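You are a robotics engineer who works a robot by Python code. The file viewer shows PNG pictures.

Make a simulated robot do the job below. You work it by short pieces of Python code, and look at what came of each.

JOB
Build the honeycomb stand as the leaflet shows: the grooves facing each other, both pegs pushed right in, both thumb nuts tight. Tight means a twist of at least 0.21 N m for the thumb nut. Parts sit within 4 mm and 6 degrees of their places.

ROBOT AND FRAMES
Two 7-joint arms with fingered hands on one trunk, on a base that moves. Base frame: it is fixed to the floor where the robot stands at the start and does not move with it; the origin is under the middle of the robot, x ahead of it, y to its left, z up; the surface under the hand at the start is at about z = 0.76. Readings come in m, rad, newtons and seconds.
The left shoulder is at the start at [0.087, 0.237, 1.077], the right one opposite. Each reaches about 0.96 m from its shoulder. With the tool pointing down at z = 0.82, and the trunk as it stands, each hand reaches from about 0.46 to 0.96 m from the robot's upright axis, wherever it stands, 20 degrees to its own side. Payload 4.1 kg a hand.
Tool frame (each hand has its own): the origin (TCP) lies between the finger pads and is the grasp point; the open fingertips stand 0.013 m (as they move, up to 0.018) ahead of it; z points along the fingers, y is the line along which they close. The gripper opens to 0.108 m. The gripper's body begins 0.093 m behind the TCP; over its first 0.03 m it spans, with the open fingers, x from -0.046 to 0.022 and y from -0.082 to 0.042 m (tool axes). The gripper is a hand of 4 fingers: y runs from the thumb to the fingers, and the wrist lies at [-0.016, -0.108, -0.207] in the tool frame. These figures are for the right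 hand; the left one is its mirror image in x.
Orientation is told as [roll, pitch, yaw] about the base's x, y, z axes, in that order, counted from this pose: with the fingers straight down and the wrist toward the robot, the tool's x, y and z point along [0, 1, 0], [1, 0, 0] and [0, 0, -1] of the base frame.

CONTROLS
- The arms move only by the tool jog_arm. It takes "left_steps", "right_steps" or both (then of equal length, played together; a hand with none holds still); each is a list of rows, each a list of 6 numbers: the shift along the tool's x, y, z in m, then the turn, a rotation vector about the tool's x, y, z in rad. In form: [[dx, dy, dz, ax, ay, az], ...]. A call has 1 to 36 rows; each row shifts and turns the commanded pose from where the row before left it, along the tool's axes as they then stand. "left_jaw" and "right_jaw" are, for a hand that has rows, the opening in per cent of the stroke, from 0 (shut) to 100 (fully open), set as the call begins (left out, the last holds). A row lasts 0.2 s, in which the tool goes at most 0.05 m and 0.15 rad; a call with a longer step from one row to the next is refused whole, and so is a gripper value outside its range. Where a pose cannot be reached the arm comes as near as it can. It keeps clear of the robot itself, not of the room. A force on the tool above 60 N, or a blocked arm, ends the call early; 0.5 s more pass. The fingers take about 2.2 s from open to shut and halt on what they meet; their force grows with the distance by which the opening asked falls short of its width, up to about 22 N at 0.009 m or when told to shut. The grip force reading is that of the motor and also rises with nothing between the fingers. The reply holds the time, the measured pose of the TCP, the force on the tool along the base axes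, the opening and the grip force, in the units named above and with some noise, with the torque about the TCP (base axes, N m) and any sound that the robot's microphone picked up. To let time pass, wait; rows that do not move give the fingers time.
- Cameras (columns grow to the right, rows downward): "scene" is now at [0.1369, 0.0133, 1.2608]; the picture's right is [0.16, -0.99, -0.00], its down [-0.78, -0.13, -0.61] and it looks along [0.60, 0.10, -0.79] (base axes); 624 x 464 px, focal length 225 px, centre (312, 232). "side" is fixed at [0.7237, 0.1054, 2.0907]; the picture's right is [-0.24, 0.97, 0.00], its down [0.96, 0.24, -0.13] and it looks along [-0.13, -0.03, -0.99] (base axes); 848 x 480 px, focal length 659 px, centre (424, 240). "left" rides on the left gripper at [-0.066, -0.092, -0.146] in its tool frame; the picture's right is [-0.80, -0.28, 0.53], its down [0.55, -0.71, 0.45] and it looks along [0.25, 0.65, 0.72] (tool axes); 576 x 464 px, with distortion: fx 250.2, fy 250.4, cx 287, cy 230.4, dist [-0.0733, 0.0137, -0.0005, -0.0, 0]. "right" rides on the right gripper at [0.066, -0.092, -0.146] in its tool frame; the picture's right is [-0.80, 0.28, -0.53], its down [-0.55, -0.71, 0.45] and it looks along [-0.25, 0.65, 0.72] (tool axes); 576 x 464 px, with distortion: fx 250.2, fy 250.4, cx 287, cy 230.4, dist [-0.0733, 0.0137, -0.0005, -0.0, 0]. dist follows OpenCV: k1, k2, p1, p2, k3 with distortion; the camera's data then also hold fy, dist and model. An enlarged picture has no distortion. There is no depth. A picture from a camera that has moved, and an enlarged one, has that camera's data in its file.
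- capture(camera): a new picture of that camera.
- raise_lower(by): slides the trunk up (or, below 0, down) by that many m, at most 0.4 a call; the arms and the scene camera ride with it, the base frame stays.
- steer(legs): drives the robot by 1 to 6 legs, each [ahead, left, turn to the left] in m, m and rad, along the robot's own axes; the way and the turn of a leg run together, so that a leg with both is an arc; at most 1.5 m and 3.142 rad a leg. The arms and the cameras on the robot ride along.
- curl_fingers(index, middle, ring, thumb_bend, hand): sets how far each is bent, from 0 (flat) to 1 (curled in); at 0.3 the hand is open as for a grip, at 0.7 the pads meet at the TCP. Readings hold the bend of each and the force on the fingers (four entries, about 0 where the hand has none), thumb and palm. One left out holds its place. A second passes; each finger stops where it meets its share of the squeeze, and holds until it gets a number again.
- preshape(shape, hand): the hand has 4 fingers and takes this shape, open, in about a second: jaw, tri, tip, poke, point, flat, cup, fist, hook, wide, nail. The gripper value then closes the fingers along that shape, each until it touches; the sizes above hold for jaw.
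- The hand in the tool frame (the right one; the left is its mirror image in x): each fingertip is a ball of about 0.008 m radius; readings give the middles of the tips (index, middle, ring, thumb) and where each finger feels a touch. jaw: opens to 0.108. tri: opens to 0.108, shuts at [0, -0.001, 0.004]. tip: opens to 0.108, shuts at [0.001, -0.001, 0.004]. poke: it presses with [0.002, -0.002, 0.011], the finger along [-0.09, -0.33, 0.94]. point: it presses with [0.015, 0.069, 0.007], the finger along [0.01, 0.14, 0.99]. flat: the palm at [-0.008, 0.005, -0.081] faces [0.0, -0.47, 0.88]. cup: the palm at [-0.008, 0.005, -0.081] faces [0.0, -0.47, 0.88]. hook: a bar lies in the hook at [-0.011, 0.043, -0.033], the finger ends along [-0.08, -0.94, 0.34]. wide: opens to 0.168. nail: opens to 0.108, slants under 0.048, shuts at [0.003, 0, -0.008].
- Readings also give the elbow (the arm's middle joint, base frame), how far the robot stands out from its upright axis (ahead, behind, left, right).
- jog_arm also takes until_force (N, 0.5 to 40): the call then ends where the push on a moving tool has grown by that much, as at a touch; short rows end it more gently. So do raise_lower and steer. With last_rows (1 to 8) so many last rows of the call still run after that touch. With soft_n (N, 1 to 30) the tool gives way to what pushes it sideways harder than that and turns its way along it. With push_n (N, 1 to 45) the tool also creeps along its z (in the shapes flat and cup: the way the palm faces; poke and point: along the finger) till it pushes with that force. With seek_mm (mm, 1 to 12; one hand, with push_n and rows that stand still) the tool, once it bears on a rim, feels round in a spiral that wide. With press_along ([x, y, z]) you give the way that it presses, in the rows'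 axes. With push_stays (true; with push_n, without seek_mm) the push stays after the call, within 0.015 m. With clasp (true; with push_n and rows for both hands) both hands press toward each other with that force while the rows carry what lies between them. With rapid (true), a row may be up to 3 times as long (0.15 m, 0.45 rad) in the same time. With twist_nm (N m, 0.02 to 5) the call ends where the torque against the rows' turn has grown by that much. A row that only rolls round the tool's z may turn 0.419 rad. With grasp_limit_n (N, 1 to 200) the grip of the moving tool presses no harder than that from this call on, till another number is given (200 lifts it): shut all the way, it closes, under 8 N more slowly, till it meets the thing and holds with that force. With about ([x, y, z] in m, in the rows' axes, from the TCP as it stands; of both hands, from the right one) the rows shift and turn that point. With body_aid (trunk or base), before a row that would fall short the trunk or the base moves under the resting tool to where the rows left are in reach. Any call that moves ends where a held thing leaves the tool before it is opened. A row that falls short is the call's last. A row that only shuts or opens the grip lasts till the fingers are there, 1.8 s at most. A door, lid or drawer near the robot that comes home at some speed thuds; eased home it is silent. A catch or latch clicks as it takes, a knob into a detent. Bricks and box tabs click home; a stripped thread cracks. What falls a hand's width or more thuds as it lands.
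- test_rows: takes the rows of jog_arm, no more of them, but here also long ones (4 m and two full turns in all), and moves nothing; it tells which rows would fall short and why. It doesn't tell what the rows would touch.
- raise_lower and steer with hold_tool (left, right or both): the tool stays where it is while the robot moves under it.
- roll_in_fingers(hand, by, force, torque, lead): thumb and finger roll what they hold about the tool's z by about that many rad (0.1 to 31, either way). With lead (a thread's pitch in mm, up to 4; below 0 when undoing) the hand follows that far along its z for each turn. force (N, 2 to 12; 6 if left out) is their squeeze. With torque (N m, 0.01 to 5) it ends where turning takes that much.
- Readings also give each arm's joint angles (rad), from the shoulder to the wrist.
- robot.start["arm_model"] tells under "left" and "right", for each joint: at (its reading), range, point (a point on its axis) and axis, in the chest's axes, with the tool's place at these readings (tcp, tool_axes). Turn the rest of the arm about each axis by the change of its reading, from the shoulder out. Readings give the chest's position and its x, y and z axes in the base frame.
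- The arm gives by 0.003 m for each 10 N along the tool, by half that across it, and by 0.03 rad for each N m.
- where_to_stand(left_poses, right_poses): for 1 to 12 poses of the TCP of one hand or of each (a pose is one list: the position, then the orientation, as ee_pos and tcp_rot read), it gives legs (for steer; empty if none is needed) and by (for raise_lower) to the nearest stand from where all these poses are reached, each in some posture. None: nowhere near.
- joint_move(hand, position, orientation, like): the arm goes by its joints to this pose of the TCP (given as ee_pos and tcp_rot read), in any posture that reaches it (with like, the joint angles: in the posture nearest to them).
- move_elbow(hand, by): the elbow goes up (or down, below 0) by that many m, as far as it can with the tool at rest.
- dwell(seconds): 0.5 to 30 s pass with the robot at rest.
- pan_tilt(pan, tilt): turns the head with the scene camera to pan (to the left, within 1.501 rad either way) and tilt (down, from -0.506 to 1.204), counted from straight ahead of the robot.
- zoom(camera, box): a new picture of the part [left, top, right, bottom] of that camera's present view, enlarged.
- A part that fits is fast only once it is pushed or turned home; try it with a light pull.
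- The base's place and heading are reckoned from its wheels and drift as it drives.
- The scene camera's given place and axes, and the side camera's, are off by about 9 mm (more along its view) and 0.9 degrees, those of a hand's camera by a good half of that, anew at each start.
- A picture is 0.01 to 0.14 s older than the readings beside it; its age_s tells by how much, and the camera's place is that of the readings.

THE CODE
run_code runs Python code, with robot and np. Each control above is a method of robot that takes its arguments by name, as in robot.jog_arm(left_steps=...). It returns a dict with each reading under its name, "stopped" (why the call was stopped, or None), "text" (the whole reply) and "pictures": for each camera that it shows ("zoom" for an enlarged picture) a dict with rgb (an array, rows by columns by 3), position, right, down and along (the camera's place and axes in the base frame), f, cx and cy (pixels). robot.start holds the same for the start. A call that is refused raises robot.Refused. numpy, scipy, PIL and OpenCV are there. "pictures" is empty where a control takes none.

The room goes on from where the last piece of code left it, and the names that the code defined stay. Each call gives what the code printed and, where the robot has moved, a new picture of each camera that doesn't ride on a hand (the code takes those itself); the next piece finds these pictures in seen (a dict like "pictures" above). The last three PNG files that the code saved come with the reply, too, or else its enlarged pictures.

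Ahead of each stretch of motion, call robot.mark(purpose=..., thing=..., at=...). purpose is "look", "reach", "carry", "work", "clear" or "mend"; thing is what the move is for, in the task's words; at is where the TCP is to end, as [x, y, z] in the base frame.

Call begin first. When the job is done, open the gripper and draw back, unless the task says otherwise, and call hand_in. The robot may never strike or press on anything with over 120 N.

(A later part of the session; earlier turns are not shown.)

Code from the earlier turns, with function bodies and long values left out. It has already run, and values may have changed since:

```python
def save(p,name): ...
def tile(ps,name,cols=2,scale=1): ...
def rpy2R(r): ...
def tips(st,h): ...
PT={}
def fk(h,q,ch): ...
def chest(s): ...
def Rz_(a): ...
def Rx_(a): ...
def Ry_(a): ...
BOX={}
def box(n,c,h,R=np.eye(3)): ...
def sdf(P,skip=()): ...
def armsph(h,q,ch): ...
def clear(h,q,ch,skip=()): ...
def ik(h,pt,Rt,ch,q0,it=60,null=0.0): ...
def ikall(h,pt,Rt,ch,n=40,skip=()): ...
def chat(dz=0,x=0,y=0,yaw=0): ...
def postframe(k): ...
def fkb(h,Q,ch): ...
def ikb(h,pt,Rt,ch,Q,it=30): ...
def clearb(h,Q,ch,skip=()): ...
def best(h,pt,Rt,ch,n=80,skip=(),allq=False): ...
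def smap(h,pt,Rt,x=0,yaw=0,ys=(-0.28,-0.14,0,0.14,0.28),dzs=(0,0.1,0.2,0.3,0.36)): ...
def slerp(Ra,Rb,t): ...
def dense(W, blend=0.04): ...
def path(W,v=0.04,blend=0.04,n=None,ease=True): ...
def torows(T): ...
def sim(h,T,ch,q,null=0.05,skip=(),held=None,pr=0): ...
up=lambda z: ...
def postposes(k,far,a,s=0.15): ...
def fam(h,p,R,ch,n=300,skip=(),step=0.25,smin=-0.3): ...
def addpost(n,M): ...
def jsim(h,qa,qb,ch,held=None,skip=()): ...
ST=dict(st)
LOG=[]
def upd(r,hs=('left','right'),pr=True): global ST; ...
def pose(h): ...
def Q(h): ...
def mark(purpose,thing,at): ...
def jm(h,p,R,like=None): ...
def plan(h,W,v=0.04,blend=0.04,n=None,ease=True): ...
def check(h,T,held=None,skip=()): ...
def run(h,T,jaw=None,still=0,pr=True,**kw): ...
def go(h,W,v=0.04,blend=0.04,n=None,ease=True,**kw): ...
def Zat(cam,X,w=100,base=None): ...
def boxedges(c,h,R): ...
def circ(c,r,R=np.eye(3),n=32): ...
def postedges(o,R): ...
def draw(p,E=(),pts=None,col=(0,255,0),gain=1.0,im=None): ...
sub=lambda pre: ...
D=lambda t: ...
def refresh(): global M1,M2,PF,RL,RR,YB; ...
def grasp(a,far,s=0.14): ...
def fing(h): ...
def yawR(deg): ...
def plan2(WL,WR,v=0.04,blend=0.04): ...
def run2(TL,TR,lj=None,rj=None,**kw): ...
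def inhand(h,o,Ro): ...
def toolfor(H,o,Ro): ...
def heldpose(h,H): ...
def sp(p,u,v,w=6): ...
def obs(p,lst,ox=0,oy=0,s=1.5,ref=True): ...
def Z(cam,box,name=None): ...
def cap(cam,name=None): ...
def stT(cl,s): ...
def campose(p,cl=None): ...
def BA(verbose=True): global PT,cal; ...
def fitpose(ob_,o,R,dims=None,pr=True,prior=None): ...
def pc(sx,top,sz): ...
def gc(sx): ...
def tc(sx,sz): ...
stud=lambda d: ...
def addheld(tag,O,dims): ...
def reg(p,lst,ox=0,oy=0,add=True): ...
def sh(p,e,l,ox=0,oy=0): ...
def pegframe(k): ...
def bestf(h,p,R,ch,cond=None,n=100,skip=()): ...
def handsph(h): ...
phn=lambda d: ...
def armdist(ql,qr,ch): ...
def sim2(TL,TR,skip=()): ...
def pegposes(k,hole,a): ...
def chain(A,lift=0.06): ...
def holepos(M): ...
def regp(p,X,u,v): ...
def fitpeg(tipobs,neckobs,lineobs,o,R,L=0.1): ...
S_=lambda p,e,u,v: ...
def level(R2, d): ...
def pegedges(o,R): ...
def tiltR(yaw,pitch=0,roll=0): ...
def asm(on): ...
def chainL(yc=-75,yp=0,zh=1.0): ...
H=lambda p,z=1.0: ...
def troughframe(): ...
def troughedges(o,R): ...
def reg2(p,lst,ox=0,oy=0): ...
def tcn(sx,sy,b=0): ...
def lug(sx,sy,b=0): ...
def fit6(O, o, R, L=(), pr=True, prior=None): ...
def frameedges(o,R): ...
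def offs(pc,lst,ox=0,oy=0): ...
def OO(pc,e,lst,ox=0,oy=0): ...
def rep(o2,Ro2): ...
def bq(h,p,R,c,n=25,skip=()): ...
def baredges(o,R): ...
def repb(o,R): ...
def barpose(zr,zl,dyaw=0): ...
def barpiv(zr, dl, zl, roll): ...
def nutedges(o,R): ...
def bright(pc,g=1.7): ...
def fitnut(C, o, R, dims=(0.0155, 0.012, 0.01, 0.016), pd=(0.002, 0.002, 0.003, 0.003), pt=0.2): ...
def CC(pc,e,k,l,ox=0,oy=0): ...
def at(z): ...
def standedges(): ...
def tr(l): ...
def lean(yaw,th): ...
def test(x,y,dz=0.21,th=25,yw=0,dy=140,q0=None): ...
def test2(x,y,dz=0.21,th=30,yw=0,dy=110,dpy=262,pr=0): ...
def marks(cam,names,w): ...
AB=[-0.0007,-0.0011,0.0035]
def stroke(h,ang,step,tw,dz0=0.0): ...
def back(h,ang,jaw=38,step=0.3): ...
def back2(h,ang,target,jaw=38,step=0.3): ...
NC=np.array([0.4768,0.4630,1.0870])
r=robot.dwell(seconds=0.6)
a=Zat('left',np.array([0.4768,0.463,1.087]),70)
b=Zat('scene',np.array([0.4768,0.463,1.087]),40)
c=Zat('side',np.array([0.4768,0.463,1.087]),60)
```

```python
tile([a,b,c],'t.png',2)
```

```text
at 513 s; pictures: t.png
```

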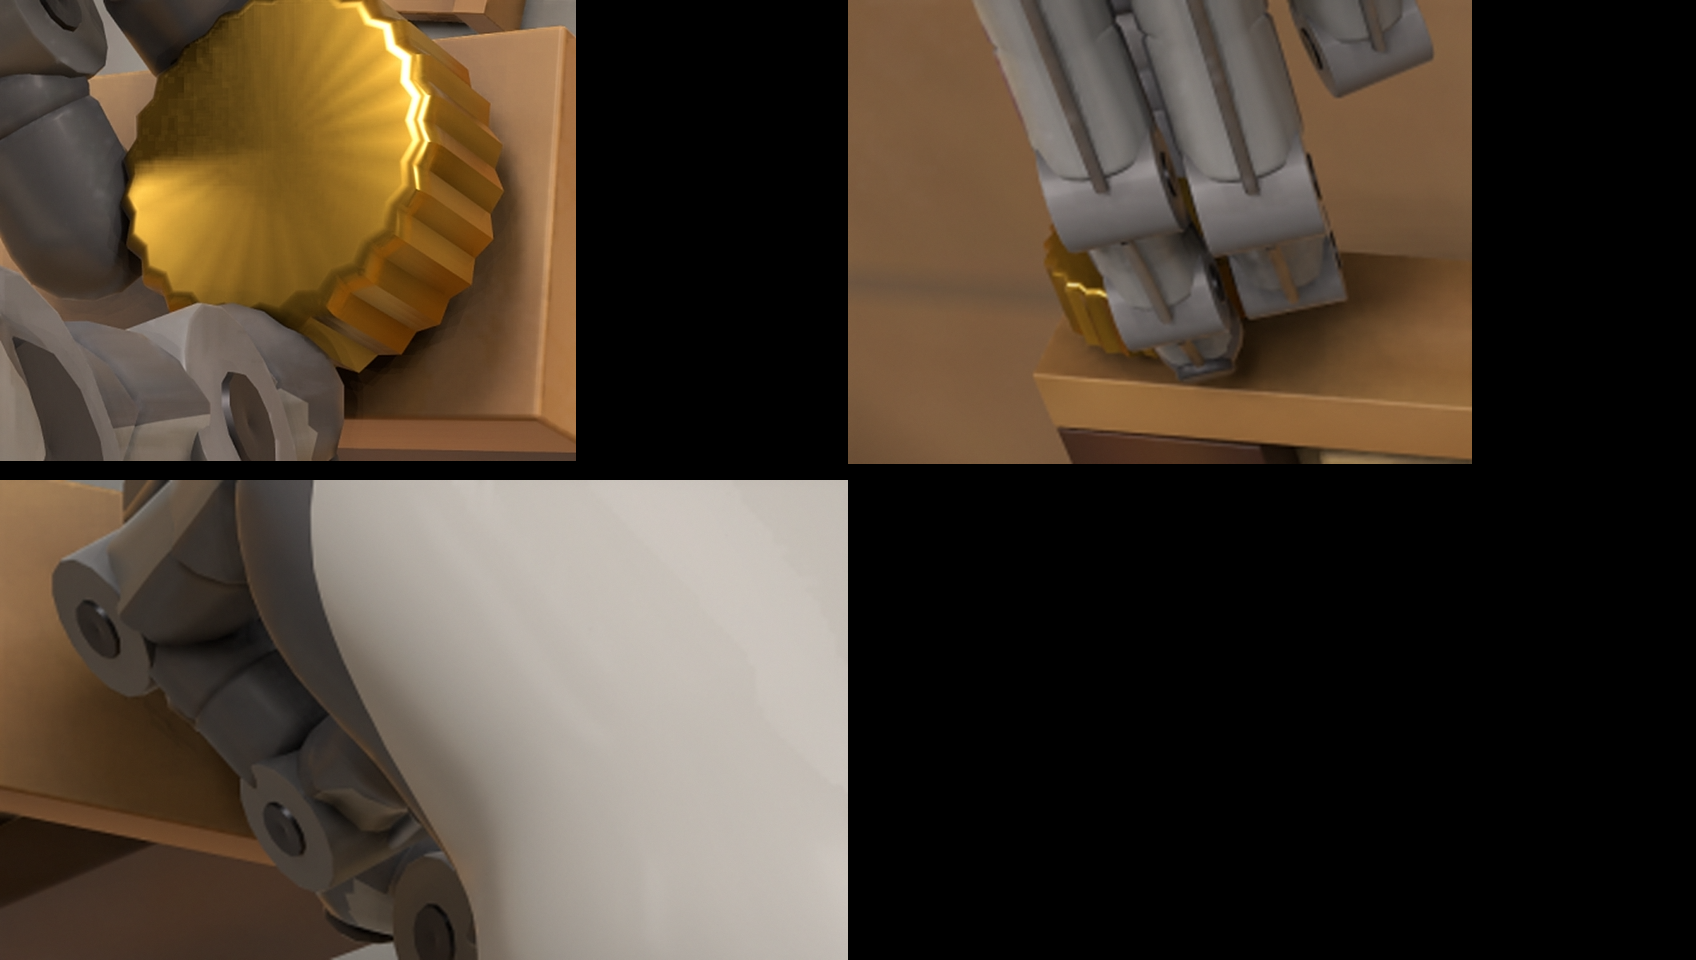

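```python
import re
def nutrow(L,h,C):
    R=rpy2R(L[h+'_tcp_rot']) if 'rpy2R' in globals() else None
    p=np.array(L[h+'_ee_pos']); o=R.T@(np.array(C)-p); F=R.T@np.array(L[h+'_force'])
    print(L['time'],h,'yaw',L[h+'_tcp_rot'][2],'nut',(o*1000).round(1),'Ft',F.round(1),'Tz',L[h+'_ft_torque'][2],'w',L[h+'_gripper_width'],'ff',L.get(h+'_finger forces'),'tips',(np.array(L[h+'_fingertips'])[[0,1,3],:2]*1000).round(1).tolist(),(L.get('stopped') or '')[:22])
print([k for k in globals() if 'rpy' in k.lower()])
print(PT['R_S'],PT['L_S'])
for L in LOG:
    if 'time' not in L: continue
    if L.get('right_shape')=='tri' and np.linalg.norm(np.array(L['right_ee_pos'])[:2]-PT['R_S'][:2])<0.02 and L['right_gripper_width']<0.03: nutrow(L,'right',[*PT['R_S'][:2],1.087])
for L in LOG[-16:]:
    if 'time' in L: nutrow(L,'left',NC)
```

```text
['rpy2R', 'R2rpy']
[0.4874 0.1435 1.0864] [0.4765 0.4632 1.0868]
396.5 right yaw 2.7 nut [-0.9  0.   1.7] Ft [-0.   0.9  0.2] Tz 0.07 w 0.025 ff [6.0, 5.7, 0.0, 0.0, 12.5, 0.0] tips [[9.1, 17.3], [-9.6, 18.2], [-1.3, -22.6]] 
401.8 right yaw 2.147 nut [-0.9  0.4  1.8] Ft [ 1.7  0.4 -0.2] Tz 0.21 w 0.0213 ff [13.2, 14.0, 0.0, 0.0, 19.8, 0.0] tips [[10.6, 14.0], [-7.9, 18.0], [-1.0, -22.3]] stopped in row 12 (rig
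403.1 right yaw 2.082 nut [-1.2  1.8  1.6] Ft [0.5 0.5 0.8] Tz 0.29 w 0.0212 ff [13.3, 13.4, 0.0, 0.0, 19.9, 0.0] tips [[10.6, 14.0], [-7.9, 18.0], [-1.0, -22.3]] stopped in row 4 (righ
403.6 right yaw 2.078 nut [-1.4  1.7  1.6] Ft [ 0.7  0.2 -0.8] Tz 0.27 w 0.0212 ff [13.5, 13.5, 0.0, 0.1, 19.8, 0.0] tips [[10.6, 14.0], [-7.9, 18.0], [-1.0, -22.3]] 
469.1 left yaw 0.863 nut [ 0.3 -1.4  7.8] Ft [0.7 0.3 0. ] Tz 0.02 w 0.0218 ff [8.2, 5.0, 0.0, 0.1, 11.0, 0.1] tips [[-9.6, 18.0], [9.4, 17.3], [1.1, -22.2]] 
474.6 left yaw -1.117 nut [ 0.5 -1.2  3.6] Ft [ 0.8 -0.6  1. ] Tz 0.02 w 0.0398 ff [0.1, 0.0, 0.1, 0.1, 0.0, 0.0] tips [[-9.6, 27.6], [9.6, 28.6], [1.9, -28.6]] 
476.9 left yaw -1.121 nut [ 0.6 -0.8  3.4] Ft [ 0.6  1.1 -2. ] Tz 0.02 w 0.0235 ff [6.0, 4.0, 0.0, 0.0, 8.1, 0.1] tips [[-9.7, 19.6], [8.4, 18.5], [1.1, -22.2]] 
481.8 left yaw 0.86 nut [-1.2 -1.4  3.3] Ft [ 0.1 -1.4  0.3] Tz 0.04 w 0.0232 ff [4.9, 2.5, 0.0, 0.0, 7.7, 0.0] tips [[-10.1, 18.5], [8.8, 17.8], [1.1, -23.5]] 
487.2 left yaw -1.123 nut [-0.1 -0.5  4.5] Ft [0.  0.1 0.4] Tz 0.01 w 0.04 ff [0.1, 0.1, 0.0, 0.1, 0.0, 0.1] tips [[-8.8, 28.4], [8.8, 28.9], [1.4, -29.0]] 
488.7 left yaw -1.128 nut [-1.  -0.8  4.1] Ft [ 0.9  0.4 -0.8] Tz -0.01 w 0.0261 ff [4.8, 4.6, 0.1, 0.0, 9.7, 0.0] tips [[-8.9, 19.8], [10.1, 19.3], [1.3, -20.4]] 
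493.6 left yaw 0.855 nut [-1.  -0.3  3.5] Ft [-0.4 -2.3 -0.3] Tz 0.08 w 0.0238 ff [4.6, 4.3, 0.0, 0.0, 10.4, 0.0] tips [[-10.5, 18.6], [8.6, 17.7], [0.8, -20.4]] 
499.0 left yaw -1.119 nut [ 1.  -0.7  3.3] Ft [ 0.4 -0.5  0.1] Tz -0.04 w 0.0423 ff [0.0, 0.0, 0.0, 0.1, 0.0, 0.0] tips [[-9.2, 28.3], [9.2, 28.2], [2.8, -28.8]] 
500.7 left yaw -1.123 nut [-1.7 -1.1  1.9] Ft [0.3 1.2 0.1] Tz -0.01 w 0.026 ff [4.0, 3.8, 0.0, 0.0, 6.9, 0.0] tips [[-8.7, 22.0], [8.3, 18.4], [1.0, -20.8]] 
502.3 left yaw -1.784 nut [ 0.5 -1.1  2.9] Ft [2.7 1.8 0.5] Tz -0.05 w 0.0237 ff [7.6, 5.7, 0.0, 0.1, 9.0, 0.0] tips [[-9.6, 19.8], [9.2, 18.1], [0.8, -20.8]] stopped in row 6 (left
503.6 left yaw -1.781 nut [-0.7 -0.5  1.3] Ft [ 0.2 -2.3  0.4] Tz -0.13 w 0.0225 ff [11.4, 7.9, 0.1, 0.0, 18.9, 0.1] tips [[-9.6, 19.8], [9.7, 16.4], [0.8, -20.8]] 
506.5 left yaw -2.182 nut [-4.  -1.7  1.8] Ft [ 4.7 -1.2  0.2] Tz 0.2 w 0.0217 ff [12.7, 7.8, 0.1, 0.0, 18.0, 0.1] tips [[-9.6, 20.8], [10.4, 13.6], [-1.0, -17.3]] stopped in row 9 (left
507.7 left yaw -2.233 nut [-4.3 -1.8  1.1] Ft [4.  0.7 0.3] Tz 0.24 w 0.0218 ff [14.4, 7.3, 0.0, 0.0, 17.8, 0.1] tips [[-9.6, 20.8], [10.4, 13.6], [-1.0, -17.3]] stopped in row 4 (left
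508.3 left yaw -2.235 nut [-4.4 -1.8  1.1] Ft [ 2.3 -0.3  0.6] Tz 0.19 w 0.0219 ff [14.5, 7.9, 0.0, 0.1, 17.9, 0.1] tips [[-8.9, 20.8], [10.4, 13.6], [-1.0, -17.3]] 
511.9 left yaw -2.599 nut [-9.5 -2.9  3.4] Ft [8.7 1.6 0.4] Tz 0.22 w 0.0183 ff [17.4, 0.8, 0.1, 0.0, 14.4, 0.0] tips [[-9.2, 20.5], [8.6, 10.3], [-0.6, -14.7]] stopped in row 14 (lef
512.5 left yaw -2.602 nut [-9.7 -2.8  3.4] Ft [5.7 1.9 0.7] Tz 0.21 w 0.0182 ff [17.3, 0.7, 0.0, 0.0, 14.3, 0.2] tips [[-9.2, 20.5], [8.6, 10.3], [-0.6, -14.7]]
at 513 s; pictures: none, as the robot has not moved
```

```python
def tipcirc(h):
    t=np.array(ST[h+'_fingertips'])[[0,1,3],:2]*1000
    A=2*(t[1:]-t[0]); b=(t[1:]**2).sum(1)-(t[0]**2).sum(); c=np.linalg.solve(A,b)
    print('circle',c.round(1),round(np.linalg.norm(t[0]-c),1),'ff',ST[h+'_finger forces'],'Ftool',(pose(h)[1].T@np.array(ST[h+'_force'])).round(1)); return c
Rn=yawR(np.degrees(-2.6)); pn=NC-Rn@np.array([0.0015,-0.001,0.003])
mark('mend','thumb nut',pn)
r=run('left',None,jaw=40,still=4)
p,R=pose('left'); print(p,pn)
r=go('left',[(pn,Rn)],n=4,still=2)
a=Zat('left',NC,90); save(a,'a.png')
```

```text
t 514.9 stopped: None
  left [0.4796, 0.4546, 1.0899] [0.027, -0.014, -2.601] F [-0.4, 1.1, 0.9] T [-0.02, -0.01, -0.03] w 0.0438 0.0 q [ 1.61  1.12 -1.85  1.31 -0.66  1.61  0.83] elb [0.2842, 0.6494, 1.3772]
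  | left joints allow a turn about the tool's z of: [4.014, -1.92]
[0.4796 0.4546 1.0899] [0.4752 0.4638 1.09  ]
t 516.2 stopped: None
  left [0.474, 0.4651, 1.0896] [0.001, 0.003, -2.6] F [0.1, -0.6, -0.2] T [-0.02, 0.0, 0.02] w 0.0438 0.0 q [ 1.62  1.14 -1.86  1.33 -0.69  1.61  0.84] elb [0.2782, 0.655, 1.379]
  | left joints allow a turn about the tool's z of: [4.189, -1.92]
at 516 s; pictures: scene, side, a.png
```

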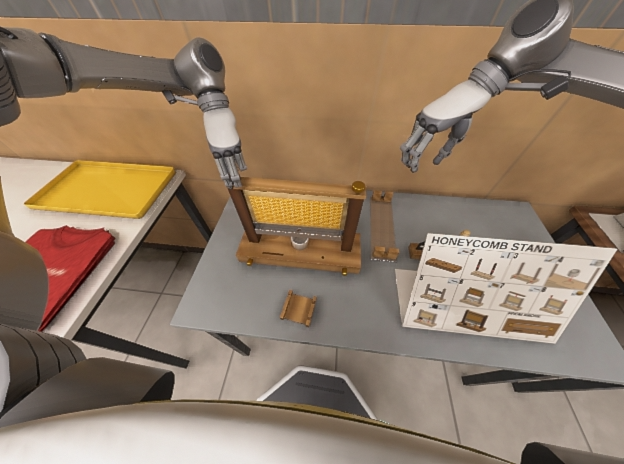

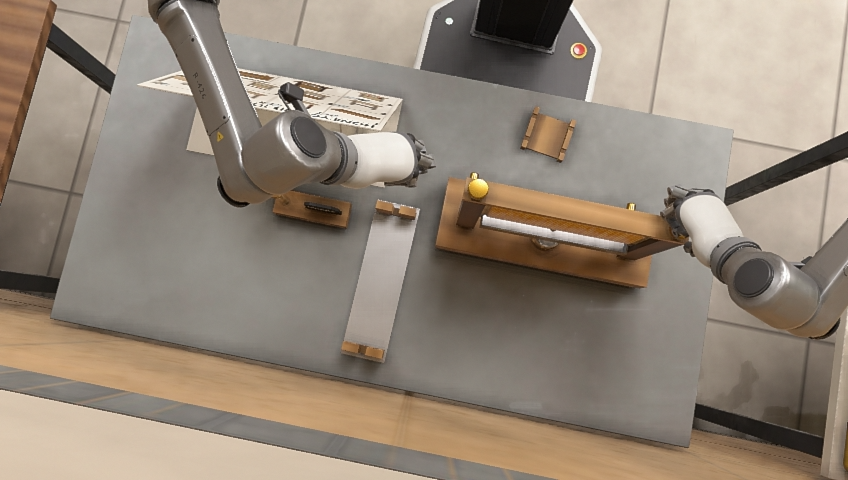

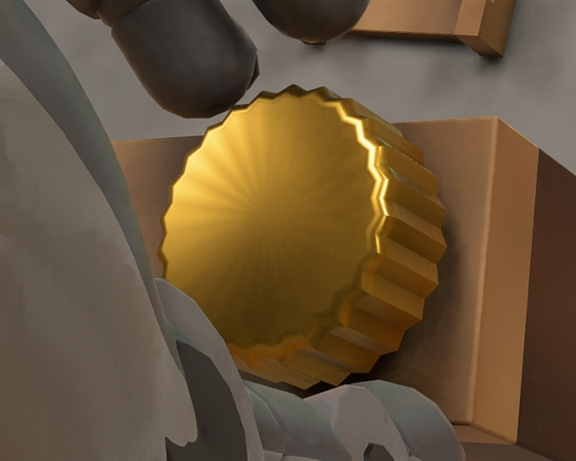

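```python
r=run('left',None,jaw=13,still=1); r=run('left',None,still=2); c=tipcirc('left'); print(ST['left_fingertips'])
```

```text
t 517.7 stopped: None
  left [0.4742, 0.4651, 1.0894] [0.001, 0.003, -2.598] F [-0.4, 1.4, 0.5] T [0.0, 0.0, 0.04] w 0.0221 16.7 q [ 1.62  1.14 -1.86  1.33 -0.69  1.61  0.84] elb [0.2782, 0.655, 1.379]
  | left joints allow a turn about the tool's z of: [4.189, -1.92]
t 518.6 stopped: None
  left [0.4739, 0.4653, 1.0894] [0.001, 0.003, -2.6] F [-1.9, 1.4, 0.6] T [0.03, 0.02, -0.02] w 0.0228 15.1 q [ 1.62  1.14 -1.86  1.33 -0.69  1.61  0.84] elb [0.2782, 0.655, 1.379]
  | left joints allow a turn about the tool's z of: [4.189, -1.92]
circle [2.8 0. ] 20.6 ff [6.1, 8.2, 0.0, 0.0, 13.4, 0.0] Ftool [-2.2  0.9 -0.6]
[[-0.0092, 0.0167, 0.0041], [0.01, 0.0193, 0.0034], [0.028, -0.0037, -0.0709], [0.0015, -0.0205, 0.0027]]
at 519 s; pictures: scene, side
```

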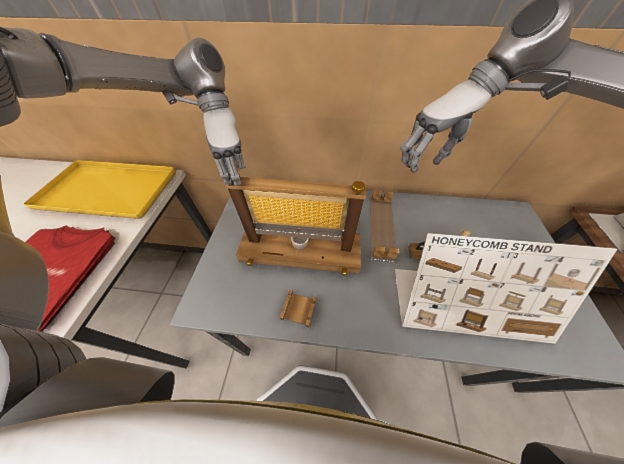

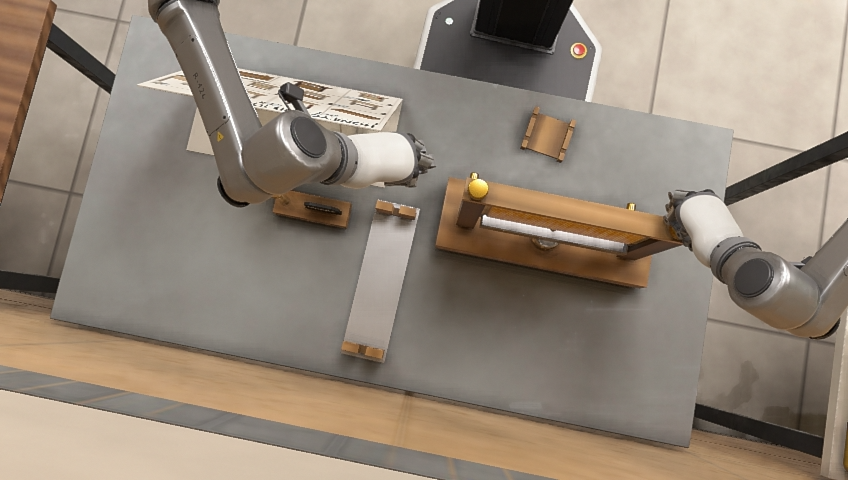

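```python
mark('work','thumb nut',pose('left')[0])
r=robot.jog_arm(left_steps=[[0]*6]+[[0,0,0,0,0,0.06]]*12,left_jaw=6,about=[0.0015,0,0.003],twist_nm=0.28); upd(r,('left',)); tipcirc('left')
r=robot.dwell(seconds=0.5); upd(r,('left',)); tipcirc('left')
```

```text
t 520.1 stopped: stopped in row 5 (left hand): the torque grew by the amount asked; the commanded pose is now the measured one
  left [0.4757, 0.4665, 1.0889] [-0.002, 0.002, -2.752] F [-0.7, 3.4, -0.4] T [-0.04, 0.02, 0.14] w 0.0217 22.6 q [ 1.62  1.11 -1.86  1.3  -0.74  1.69  0.73] elb [0.29, 0.6434, 1.3794]
  | left joints allow a turn about the tool's z of: [4.014, -2.094] | stopped in row 5 (left hand): the torque grew by the amount asked; the commanded pose is now the measured one
circle [5.1 0.2] 20.3 ff [7.9, 14.2, 0.0, 0.1, 21.2, 0.1] Ftool [-3.4 -0.6  0.4]
t 520.7 stopped: None
  left [0.4757, 0.4668, 1.0889] [-0.002, 0.001, -2.754] F [-1.4, 3.5, 0.9] T [-0.03, 0.05, 0.12] w 0.021 22.2 q [ 1.62  1.11 -1.86  1.3  -0.74  1.69  0.73] elb [0.29, 0.6434, 1.3794]
circle [5.  0.2] 20.3 ff [7.3, 13.5, 0.1, 0.0, 21.2, 0.0] Ftool [-3.8 -0.  -0.9]
at 521 s; pictures: scene, side
```

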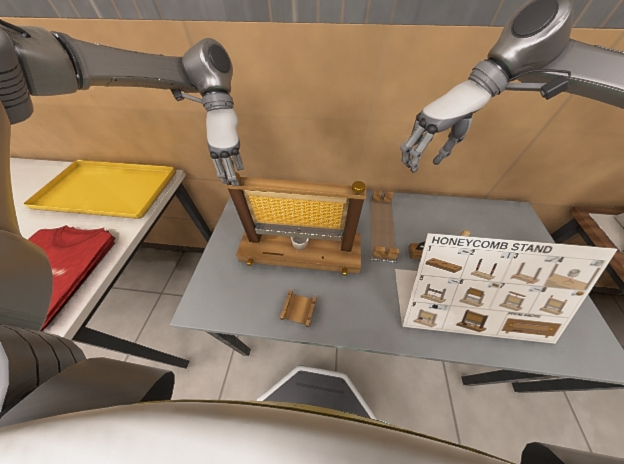

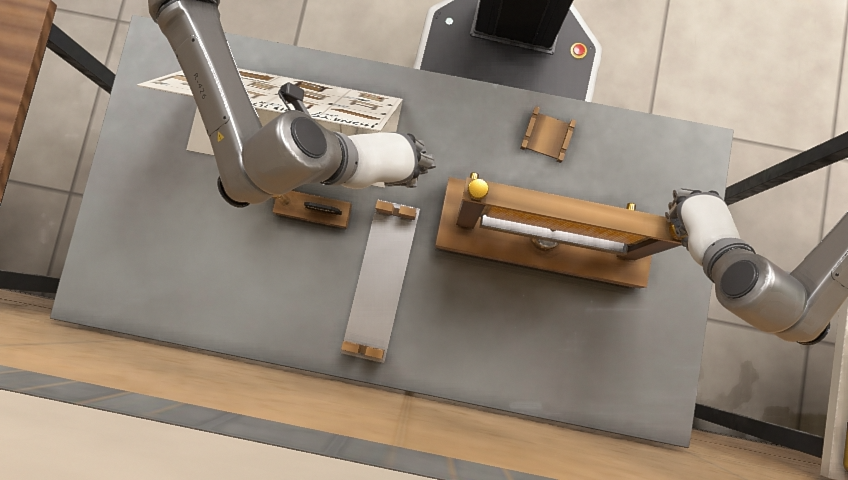

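```python
r=robot.jog_arm(left_steps=[[0.0005,0,0,0,0,0.047]]*3+[[0]*6]*2,about=[0.003,0,0.003]); upd(r,('left',)); tipcirc('left'); print(ST.get('left_mean force'))
```

```text
t 522.2 stopped: None
  left [0.4762, 0.4668, 1.0888] [0.0, -0.005, -2.882] F [0.3, 7.6, 1.3] T [-0.02, 0.01, 0.39] w 0.0216 22.1 q [ 1.63  1.08 -1.85  1.28 -0.79  1.74  0.64] elb [0.2994, 0.6354, 1.3792]
  | left joints allow a turn about the tool's z of: [3.84, -2.269]
circle [4.9 0.9] 19.7 ff [7.4, 17.1, 0.0, 0.1, 28.0, 0.0] Ftool [-7.3 -2.2 -1.3]
[0.66, 6.82, 1.21]
at 522 s; pictures: scene, side
```

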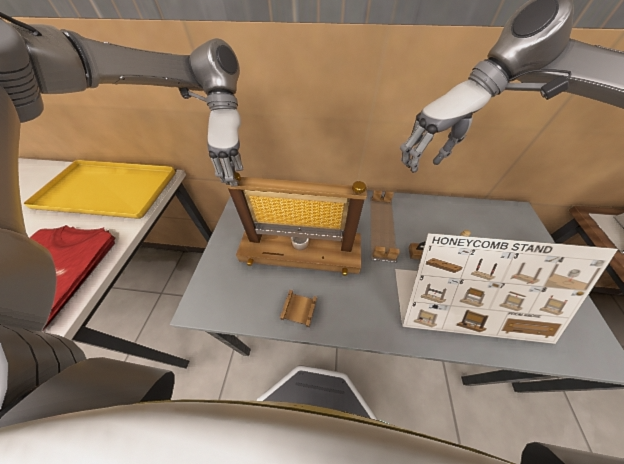

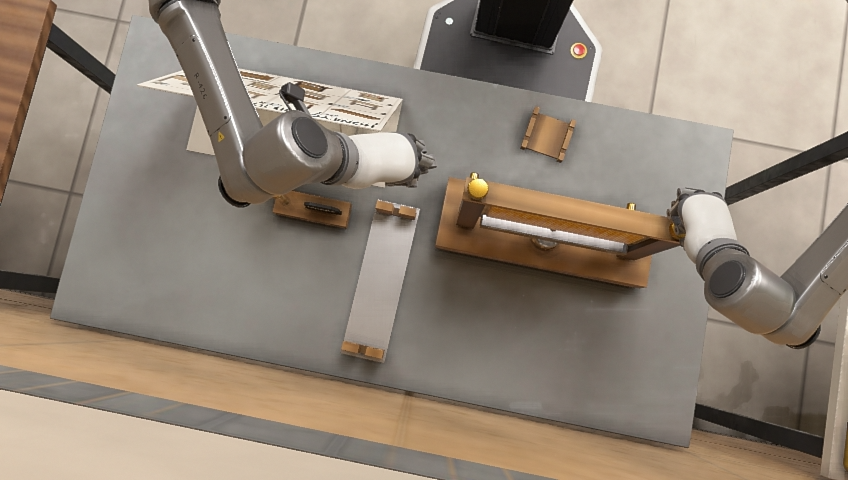

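```python
a=Zat('side',[0.535,-0.18,0.84],130); b=Zat('scene',[0.535,-0.18,0.84],90); c=cap('right'); d=Z('scene',[440,300,580,345])
tile([a,b,c,d],'t.png',2)
```

```text
at 522 s; pictures: t.png
```

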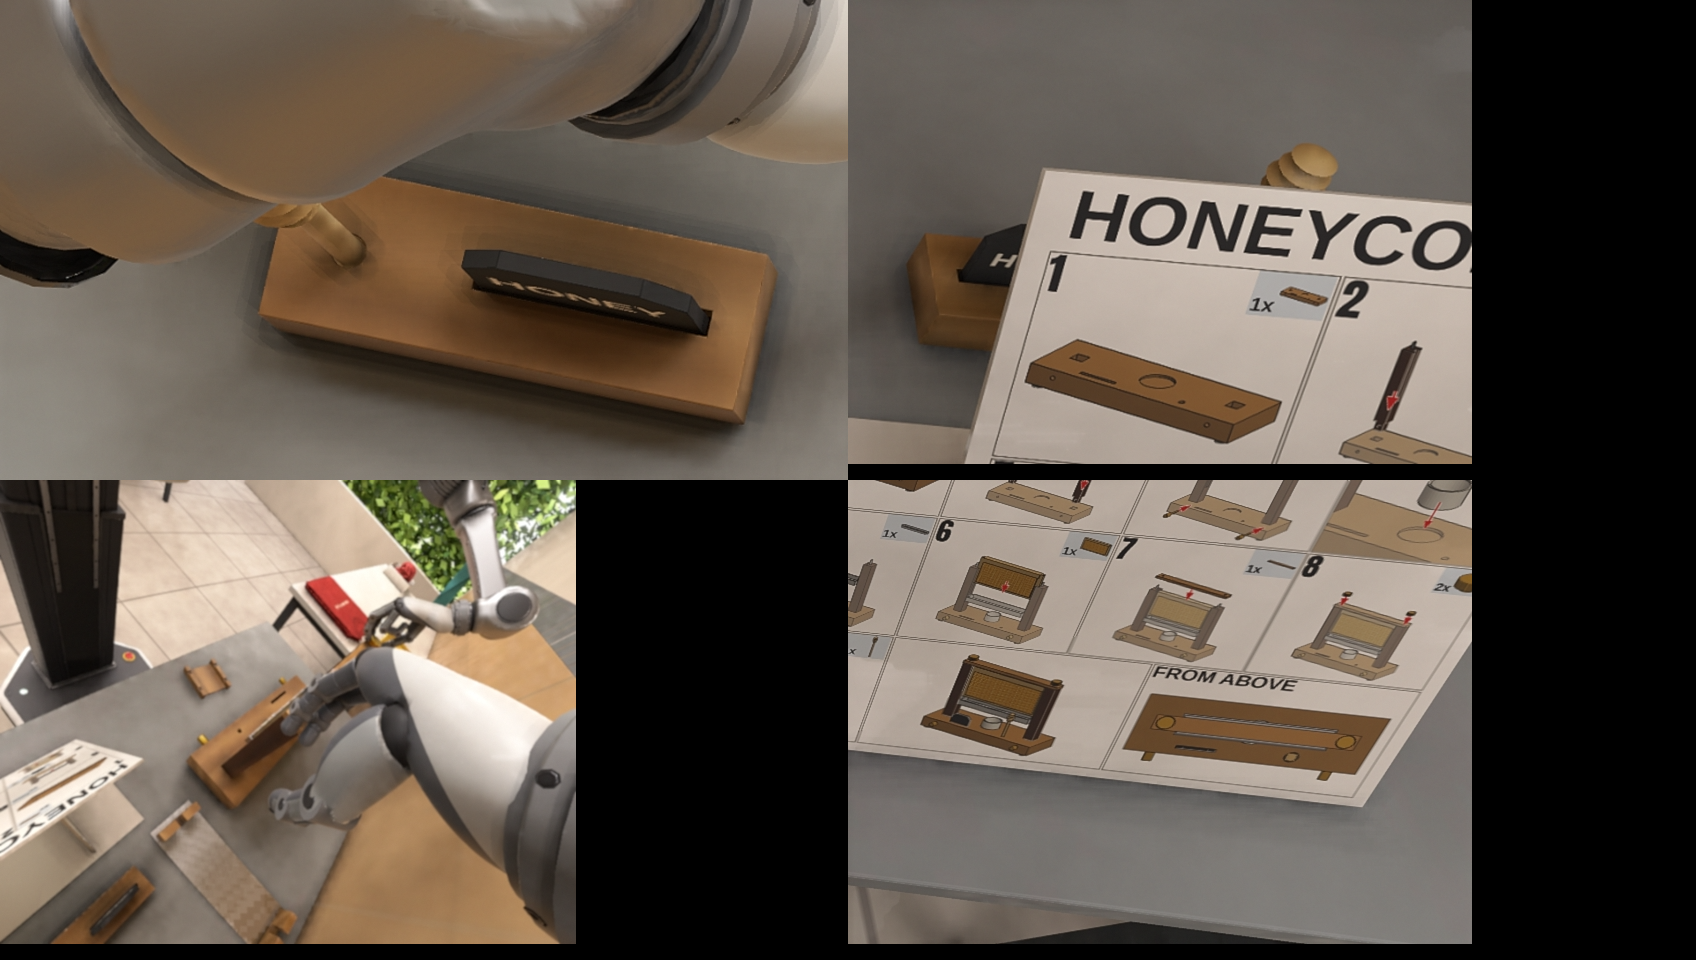

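```python
BOX['dipper']=(np.array([0.5358,-0.2145,0.84]),np.array([0.012,0.012,0.068]))+tuple(BOX['dipper'][2:])
BOX['nutL']=(np.array([0.4768,0.463,1.083]),np.array([0.016,0.016,0.009]))+tuple(BOX['nutR'][2:])
ch=chest(ST); th=27
DPK=np.array([0.5358,-0.2145,0.892]); DPL=np.array([0.4351,0.2171,0.915])
for yw in (100,110,120,130,140,150):
    R=lean(yw,th)
    T=plan('right',[(DPK+[0.0,0.02,0.14],R),(DPK+[0,0,0.06],R),(DPK,R)])
    q,i=sim('right',T,ch,Q('right'),null=0,skip=('dipper',)); print(yw,i,q.round(2),fk('right',q,ch)[2][3].round(2))
print('place'); fam('right',DPL,lean(92,th),ch,skip=('dipper',))
print('place+'); fam('right',DPL+[-0.03,0,0.06],lean(92,th),ch,skip=('dipper',))
```

```text
100 {'n': 13, 'bad': [], 'clear': (-0.032, 'leaf', 14, 12), 'margin': 0.61, 'held': (9,)} [ 0.72  1.24 -1.16  1.28 -0.7   0.85  0.85] [ 0.17 -0.4   1.2 ]
110 {'n': 13, 'bad': [], 'clear': (-0.013, 'leaf', 11, 12), 'margin': 0.61, 'held': (9,)} [ 0.77  1.19 -1.18  1.17 -0.7   1.03  0.71] [ 0.18 -0.39  1.19]
120 {'n': 13, 'bad': [], 'clear': (-0.004, 'leaf', 11, 12), 'margin': 0.61, 'held': (9,)} [ 0.81  1.14 -1.2   1.05 -0.72  1.21  0.57] [ 0.2  -0.37  1.19]
130 {'n': 13, 'bad': [], 'clear': (0.009, 'leaf', 10, 12), 'margin': 0.58, 'held': (9,)} [ 0.87  1.08 -1.23  0.92 -0.75  1.38  0.43] [ 0.23 -0.36  1.18]
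140 {'n': 13, 'bad': [], 'clear': (0.018, 'leaf', 10, 12), 'margin': 0.43, 'held': (9,)} [ 0.92  1.01 -1.26  0.78 -0.8   1.54  0.28] [ 0.25 -0.34  1.18]
150 {'n': 14, 'bad': [], 'clear': (0.028, 'leafsup', 21, 13), 'margin': 0.28, 'held': (9,)} [ 0.98  0.94 -1.3   0.64 -0.86  1.68  0.12] [ 0.27 -0.31  1.18]
place
   0.15 [ 1.64  0.6  -1.88  1.91 -2.59  0.46 -2.52] elb [ 0.38 -0.14  1.34] 0.015 ('comb', 21)
   0.15 [ 0.71  0.54 -1.11  2.12  0.55 -1.08 -0.22] elb [ 0.25 -0.21  1.03] 0.015 ('comb', 21)
   0.15 [ 0.79  0.57 -0.92  1.86 -2.26  1.    2.59] elb [ 0.27 -0.21  1.06] 0.015 ('comb', 21)
   0.15 [ 1.39  0.69 -1.94  2.06  0.14 -0.58  0.77] elb [ 0.36 -0.2   1.26] 0.015 ('comb', 21)
   0.15 [ 0.37  0.1  -0.34  1.88 -2.52  1.46  2.01] elb [ 0.15 -0.08  0.93] 0.015 ('comb', 21)
   0.15 [ 1.64  0.6  -2.23  1.97 -0.25 -0.47  1.37] elb [ 0.37 -0.14  1.33] 0.015 ('comb', 21)
   0.15 [ 0.3  -0.   -0.59  2.08  0.41 -1.54 -0.89] elb [ 0.12 -0.04  0.92] 0.015 ('comb', 21)
   0.14 [ 1.82  0.47 -2.42  1.9  -0.58 -0.47  1.91] elb [ 0.38 -0.08  1.38] 0.015 ('comb', 21)
   0.09 [ 2.12  0.1  -2.47  2.08  2.78  0.73 -1.  ] elb [0.33 0.08 1.44] 0.015 ('comb', 21)
place+
   0.45 [ 0.62  0.39 -0.6   2.02 -2.34  1.38  2.47] elb [ 0.24 -0.17  1.  ] 0.045 ('comb', 21)
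   0.4 [ 1.7   0.68 -1.79  2.05 -2.44  0.55 -2.6 ] elb [ 0.37 -0.16  1.37] 0.045 ('comb', 21)
   0.34 [ 1.75  0.66 -2.2   2.17 -0.1  -0.54  1.28] elb [ 0.36 -0.15  1.38] 0.045 ('comb', 21)
   0.27 [ 0.36  0.   -0.62  2.24  0.42 -1.71 -0.76] elb [ 0.14 -0.04  0.93] 0.04 ('body', 4)
   0.26 [ 1.45  0.75 -1.86  2.25  0.28 -0.71  0.7 ] elb [ 0.35 -0.21  1.28] 0.045 ('comb', 21)
   0.23 [ 0.68  0.48 -0.99  2.29  0.58 -1.32 -0.22] elb [ 0.25 -0.19  1.02] 0.045 ('comb', 21)
   0.16 [ 1.95  0.54 -2.41  2.09 -0.44 -0.5   1.8 ] elb [ 0.36 -0.09  1.44] 0.045 ('comb', 21)
   0.05 [ 1.95  0.53 -2.04  2.11 -2.81  0.51 -2.  ] elb [ 0.36 -0.08  1.45] 0.045 ('comb', 21)
   0.05 [ 2.29  0.13 -2.44  2.23  2.81  0.75 -0.94] elb [0.29 0.09 1.5 ] 0.045 ('comb', 21)
at 522 s; pictures: none, as the robot has not moved
```

```python
Rk=lean(148,th)
T=plan('right',[(DPK+[0.0,0.02,0.14],Rk),(DPK+[0,0,0.06],Rk),(DPK,Rk)])
qk,i=sim('right',T,ch,Q('right'),null=0,skip=('dipper',)); print(i,qk.round(2))
for yw in (92,105,115,125):
  for zc in (0.99,1.05):
    Rp=lean(yw,th)
    W=[(DPK,Rk),(DPK+[0,0,0.05],Rk),(np.array([0.535,-0.19,zc+0.01]),Rk),(np.array([0.47,0.02,zc]),lean((148+yw)/2,th)),(np.array([0.405,0.12,0.98]),lean(yw+5,th)),(np.array([0.415,0.217,0.96]),Rp),(DPL+[0,0,0.03],Rp),(DPL,Rp)]
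    T=path(W,0.03)
    q,i=sim('right',T,ch,qk,null=0,skip=('dipper',)); print(yw,zc,i,q.round(2),fk('right',q,ch)[2][3].round(2))
```

```text
{'n': 13, 'bad': [], 'clear': (0.028, 'leafsup', 21, 12), 'margin': 0.31, 'held': (9,)} [ 0.97  0.95 -1.29  0.67 -0.85  1.66  0.15]
92 0.99 {'n': 23, 'bad': [], 'clear': (0.015, 'comb', 21, 22), 'margin': 0.06, 'held': (9,)} [ 1.11  0.68 -1.3   1.86 -2.24  0.74  2.92] [ 0.33 -0.22  1.17]
92 1.05 {'n': 25, 'bad': [], 'clear': (0.015, 'comb', 21, 24), 'margin': 0.06, 'held': (9,)} [ 1.11  0.68 -1.3   1.86 -2.24  0.74  2.92] [ 0.33 -0.22  1.17]
105 0.99 {'n': 23, 'bad': [], 'clear': (0.006, 'nutR', 12, 22), 'margin': 0.34, 'held': (9,)} [ 1.26  0.72 -1.54  1.76 -1.86  0.46  2.52] [ 0.35 -0.22  1.22]
105 1.05 {'n': 25, 'bad': [], 'clear': (0.005, 'nutR', 12, 24), 'margin': 0.3, 'held': (9,)} [ 1.27  0.72 -1.54  1.76 -1.86  0.46  2.52] [ 0.35 -0.22  1.22]
115 0.99 {'n': 23, 'bad': [], 'clear': (0.005, 'comb', 19, 21), 'margin': 0.34, 'held': (9,)} [ 1.2   0.72 -1.5   1.69 -1.5   0.49  1.99] [ 0.34 -0.22  1.2 ]
115 1.05 {'n': 25, 'bad': [], 'clear': (0.005, 'comb', 19, 23), 'margin': 0.3, 'held': (9,)} [ 1.2   0.72 -1.51  1.69 -1.49  0.49  1.99] [ 0.34 -0.22  1.2 ]
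125 0.99 {'n': 23, 'bad': [], 'clear': (-0.011, 'topbar', 15, 21), 'margin': 0.34, 'held': (9,)} [ 1.13  0.7  -1.43  1.62 -1.3   0.63  1.62] [ 0.33 -0.22  1.18]
125 1.05 {'n': 25, 'bad': [], 'clear': (-0.011, 'topbar', 15, 23), 'margin': 0.3, 'held': (9,)} [ 1.13  0.7  -1.44  1.62 -1.29  0.62  1.62] [ 0.33 -0.22  1.18]
at 522 s; pictures: none, as the robot has not moved
```

```python
def heldpts(R,L=0.125,up_=0.02): return np.array([R.T@np.array([0,0,z]) for z in np.linspace(up_,-L,8)])
def jtilt(h,qa,qb,ch,v):
    return round(max(np.degrees(np.arccos(np.clip((fk(h,qa+(qb-qa)*t,ch)[1]@v)[2],-1,1))) for t in np.linspace(0,1,25)),1)
HD=heldpts(Rk); v=Rk.T@np.array([0,0,1.])
for pa in ([0.535,-0.205,0.97],[0.535,-0.17,1.02],[0.52,-0.08,1.02]):
    qa,i=sim('right',path([(DPK,Rk),(DPK+[0,0,0.05],Rk),(np.array(pa),Rk)]),ch,qk,null=0,skip=('dipper',))
    for yw in (92,100):
      for like in ([1.75,0.66,-2.2,2.17,-0.1,-0.54,1.28],[1.45,0.75,-1.86,2.25,0.28,-0.71,0.7],[1.7,0.68,-1.79,2.05,-2.44,0.55,-2.6]):
        pb=np.array([0.40,0.19,0.985]); qb,ok=ik('right',pb,lean(yw,th),ch,np.array(like))
        print(pa,yw,qb.round(2),jsim('right',qa,qb,ch,held=None,skip=('dipper',)),'tilt',jtilt('right',qa,qb,ch,v))
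```

```text
[0.535, -0.205, 0.97] 92 [ 1.76  0.74 -2.23  2.22 -0.13 -0.53  1.26] {'clear': (-0.043, 'nutR', 20, np.float64(0.62)), 'dev': np.float64(0.125), 'lo': array([ 0.4 , -0.21,  0.97]), 'hi': array([0.58, 0.21, 1.  ]), 'held': 9} tilt 10.7
[0.535, -0.205, 0.97] 92 [ 1.45  0.83 -1.87  2.31  0.27 -0.69  0.68] {'clear': (-0.024, 'nutR', 21, np.float64(0.58)), 'dev': np.float64(0.155), 'lo': array([ 0.4 , -0.21,  0.97]), 'hi': array([0.59, 0.21, 1.04]), 'held': 9} tilt 24.0
[0.535, -0.205, 0.97] 92 [ 1.71  0.75 -1.81  2.12 -2.44  0.53 -2.61] {'clear': (-0.043, 'postR', 21, np.float64(0.79)), 'dev': np.float64(0.094), 'lo': array([ 0.4 , -0.21,  0.95]), 'hi': array([0.57, 0.19, 0.99]), 'held': 9} tilt 50.1
[0.535, -0.205, 0.97] 100 [ 1.74  0.78 -2.21  2.17 -0.2  -0.37  1.2 ] {'clear': (-0.041, 'nutR', 20, np.float64(0.67)), 'dev': np.float64(0.115), 'lo': array([ 0.4 , -0.21,  0.97]), 'hi': array([0.58, 0.2 , 1.  ]), 'held': 9} tilt 10.1
[0.535, -0.205, 0.97] 100 [ 1.49  0.86 -1.92  2.28  0.29 -0.52  0.57] {'clear': (-0.027, 'nutR', 22, np.float64(0.71)), 'dev': np.float64(0.149), 'lo': array([ 0.4 , -0.21,  0.97]), 'hi': array([0.59, 0.21, 1.04]), 'held': 9} tilt 24.0
[0.535, -0.205, 0.97] 100 [ 1.78  0.75 -1.91  2.07 -2.4   0.34 -2.72] {'clear': (-0.041, 'topbar', 20, np.float64(0.79)), 'dev': np.float64(0.11), 'lo': array([ 0.4 , -0.21,  0.95]), 'hi': array([0.58, 0.19, 0.99]), 'held': 9} tilt 53.1
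[0.535, -0.17, 1.02] 92 [ 1.76  0.74 -2.23  2.22 -0.13 -0.53  1.26] {'clear': (-0.032, 'nutR', 21, np.float64(0.54)), 'dev': np.float64(0.11), 'lo': array([ 0.4 , -0.17,  0.99]), 'hi': array([0.56, 0.21, 1.03]), 'held': 9} tilt 9.6
[0.535, -0.17, 1.02] 92 [ 1.45  0.83 -1.87  2.31  0.27 -0.69  0.68] {'clear': (-0.024, 'nutR', 22, np.float64(0.71)), 'dev': np.float64(0.147), 'lo': array([ 0.4 , -0.17,  0.99]), 'hi': array([0.57, 0.22, 1.06]), 'held': 9} tilt 24.0
[0.535, -0.17, 1.02] 92 [ 1.71  0.75 -1.81  2.12 -2.44  0.53 -2.61] {'clear': (-0.043, 'postR', 21, np.float64(0.79)), 'dev': np.float64(0.086), 'lo': array([ 0.4 , -0.17,  0.98]), 'hi': array([0.56, 0.19, 1.02]), 'held': 9} tilt 52.8
[0.535, -0.17, 1.02] 100 [ 1.74  0.78 -2.21  2.17 -0.2  -0.37  1.2 ] {'clear': (-0.037, 'nutR', 21, np.float64(0.54)), 'dev': np.float64(0.101), 'lo': array([ 0.4 , -0.17,  0.99]), 'hi': array([0.56, 0.2 , 1.02]), 'held': 9} tilt 8.7
[0.535, -0.17, 1.02] 100 [ 1.49  0.86 -1.92  2.28  0.29 -0.52  0.57] {'clear': (-0.021, 'nutR', 22, np.float64(0.71)), 'dev': np.float64(0.14), 'lo': array([ 0.4 , -0.17,  0.99]), 'hi': array([0.57, 0.21, 1.07]), 'held': 9} tilt 23.9
[0.535, -0.17, 1.02] 100 [ 1.78  0.75 -1.91  2.07 -2.4   0.34 -2.72] {'clear': (-0.041, 'nutR', 20, np.float64(0.79)), 'dev': np.float64(0.102), 'lo': array([ 0.4 , -0.17,  0.98]), 'hi': array([0.58, 0.19, 1.02]), 'held': 9} tilt 55.9
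[0.52, -0.08, 1.02] 92 [ 1.76  0.74 -2.23  2.22 -0.13 -0.53  1.26] {'clear': (-0.02, 'nutR', 22, np.float64(0.54)), 'dev': np.float64(0.085), 'lo': array([ 0.4 , -0.08,  0.99]), 'hi': array([0.53, 0.22, 1.03]), 'held': 9} tilt 9.7
[0.52, -0.08, 1.02] 92 [ 1.45  0.83 -1.87  2.31  0.27 -0.69  0.68] {'clear': (-0.011, 'nutR', 22, np.float64(0.67)), 'dev': np.float64(0.13), 'lo': array([ 0.4 , -0.08,  0.99]), 'hi': array([0.53, 0.23, 1.07]), 'held': 9} tilt 24.0
[0.52, -0.08, 1.02] 92 [ 1.71  0.75 -1.81  2.12 -2.44  0.53 -2.61] {'clear': (-0.044, 'postR', 21, np.float64(0.75)), 'dev': np.float64(0.067), 'lo': array([ 0.4 , -0.08,  0.98]), 'hi': array([0.54, 0.19, 1.02]), 'held': 9} tilt 58.8
[0.52, -0.08, 1.02] 100 [ 1.74  0.78 -2.21  2.17 -0.2  -0.37  1.2 ] {'clear': (-0.022, 'nutR', 21, np.float64(0.42)), 'dev': np.float64(0.075), 'lo': array([ 0.4 , -0.08,  0.99]), 'hi': array([0.53, 0.21, 1.03]), 'held': 9} tilt 8.3
[0.52, -0.08, 1.02] 100 [ 1.49  0.86 -1.92  2.28  0.29 -0.52  0.57] {'clear': (-0.009, 'nutR', 22, np.float64(0.67)), 'dev': np.float64(0.124), 'lo': array([ 0.4 , -0.08,  0.99]), 'hi': array([0.53, 0.22, 1.07]), 'held': 9} tilt 23.6
[0.52, -0.08, 1.02] 100 [ 1.78  0.75 -1.91  2.07 -2.4   0.34 -2.72] {'clear': (-0.04, 'postR', 21, np.float64(0.71)), 'dev': np.float64(0.081), 'lo': array([ 0.4 , -0.08,  0.98]), 'hi': array([0.55, 0.19, 1.02]), 'held': 9} tilt 61.9
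at 522 s; pictures: none, as the robot has not moved
```

```python
s,Qs=best('right',DPK,Rk,ch,400,('dipper',),allq=True)
cand=[q for a,q in zip(s,Qs) if a>0.1 and q[5]>0]
cand.sort(key=lambda q:q[2]); keep=[]
for q in cand:
    if all(np.abs(q-k).max()>0.18 for k in keep): keep.append(q)
def carryW(yw,zc=0.99,th2=th):
    Rp=lean(yw,th2); Rk_=lean(148,th2)
    return [(DPK,Rk_),(DPK+[0,0,0.05],Rk_),(np.array([0.535,-0.19,zc+0.01]),Rk_),(np.array([0.47,0.02,zc]),lean((148+yw)/2,th2)),(np.array([0.405,0.12,0.98]),lean(yw+5,th2)),(np.array([0.415,0.217,0.96]),Rp),(DPL+[0,0,0.03],Rp),(DPL,Rp)]
for q0 in keep:
    print('pick',q0.round(2),fk('right',q0,ch)[2][3].round(2),np.round(clear('right',q0,ch,('dipper',))[0],3))
    for yw in (92,100):
        q,i=sim('right',path(carryW(yw),0.03),ch,q0,null=0,skip=('dipper',)); print('    ',yw,i['bad'],i['clear'],i['margin'],q.round(2),fk('right',q,ch)[2][3].round(2))
```

```text
pick [ 1.37  0.94 -2.46  0.85  0.06  1.43 -0.17] [ 0.31 -0.29  1.27] 0.028
     92 [] (0.015, 'comb', 21, 22) 0.1 [ 1.37  0.69 -1.92  2.06  0.16 -0.59  0.73] [ 0.36 -0.2   1.25]
     100 [] (0.013, 'comb', 20, 22) 0.1 [ 1.41  0.71 -1.95  2.03  0.17 -0.43  0.64] [ 0.36 -0.2   1.26]
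pick [ 1.27  0.98 -2.18  0.8  -0.16  1.46 -0.07] [ 0.29 -0.31  1.25] 0.028
     92 [] (0.015, 'comb', 21, 22) 0.29 [ 1.54  0.65 -2.11  2.01 -0.06 -0.51  1.08] [ 0.37 -0.17  1.3 ]
     100 [] (0.013, 'comb', 20, 22) 0.35 [ 1.53  0.67 -2.1   1.97 -0.1  -0.35  1.01] [ 0.37 -0.18  1.3 ]
pick [ 1.19  0.99 -1.96  0.77 -0.33  1.5  -0.  ] [ 0.29 -0.31  1.23] 0.028
     92 [] (0.015, 'comb', 21, 22) 0.27 [ 1.66  0.59 -2.25  1.96 -0.28 -0.46  1.42] [ 0.38 -0.14  1.34]
     100 [] (0.013, 'comb', 20, 22) 0.33 [ 1.62  0.63 -2.2   1.91 -0.37 -0.3   1.36] [ 0.37 -0.16  1.33]
pick [ 1.12  0.99 -1.77  0.73 -0.48  1.54  0.05] [ 0.28 -0.32  1.22] 0.028
     92 [] (0.015, 'comb', 21, 22) 0.15 [ 1.79  0.5  -2.39  1.91 -0.52 -0.46  1.81] [ 0.38 -0.09  1.37]
     100 [] (0.013, 'comb', 20, 22) 0.25 [ 1.71  0.57 -2.29  1.86 -0.66 -0.29  1.74] [ 0.37 -0.13  1.35]
pick [ 1.04  0.98 -1.54  0.7  -0.65  1.59  0.1 ] [ 0.27 -0.32  1.2 ] 0.028
     92 [] (0.015, 'comb', 21, 22) 0.08 [ 1.86  0.44 -2.46  1.89 -0.64 -0.48  2.01] [ 0.37 -0.07  1.39]
     100 [] (0.013, 'comb', 20, 22) 0.11 [ 1.87  0.44 -2.45  1.8  -1.   -0.37  2.27] [ 0.37 -0.07  1.4 ]
pick [ 0.97  0.95 -1.29  0.67 -0.84  1.65  0.15] [ 0.27 -0.32  1.18] 0.028
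     92 [] (0.015, 'comb', 21, 22) 0.05 [ 1.11  0.68 -1.3   1.86 -2.24  0.74  2.92] [ 0.33 -0.22  1.17]
     100 [] (0.007, 'nutR', 12, 22) 0.2 [ 1.26  0.71 -1.5   1.8  -2.04  0.52  2.77] [ 0.35 -0.21  1.22]
pick [ 0.91  0.92 -1.08  0.65 -1.01  1.71  0.18] [ 0.26 -0.31  1.16] 0.022
     92 [] (0.015, 'comb', 21, 22) 0.14 [ 1.03  0.66 -1.21  1.86 -2.24  0.8   2.83] [ 0.32 -0.22  1.15]
     100 [] (0.011, 'nutR', 12, 22) 0.27 [ 1.04  0.68 -1.24  1.8  -2.04  0.71  2.57] [ 0.32 -0.23  1.15]
pick [ 0.86  0.88 -0.87  0.63 -1.19  1.77  0.2 ] [ 0.26 -0.31  1.15] 0.013
     92 [] (0.013, 'leaf', 9, 0) 0.2 [ 0.85  0.6  -0.99  1.86 -2.25  0.95  2.65] [ 0.29 -0.22  1.08]
     100 [] (0.013, 'comb', 20, 22) 0.2 [ 0.85  0.61 -1.    1.8  -2.08  0.89  2.41] [ 0.29 -0.22  1.09]
pick [ 1.47  0.35  2.43  1.09  1.35  1.83 -0.74] [ 0.38 -0.12  1.25] 0.028
     92 [13, 14, 15, 16, 17, 18, 19, 20, 21, 22] (0.012, 'postR', 21, 21) 0.02 [ 1.7  -0.3   2.53  1.57  2.1   1.75  0.15] [0.33 0.14 1.26]
     100 [13, 14, 15, 16, 17, 18, 19, 20, 21, 22] (0.011, 'postR', 21, 22) 0.02 [ 1.67 -0.27  2.52  1.47  2.03  1.77  0.09] [0.33 0.13 1.25]
at 522 s; pictures: none, as the robot has not moved
```

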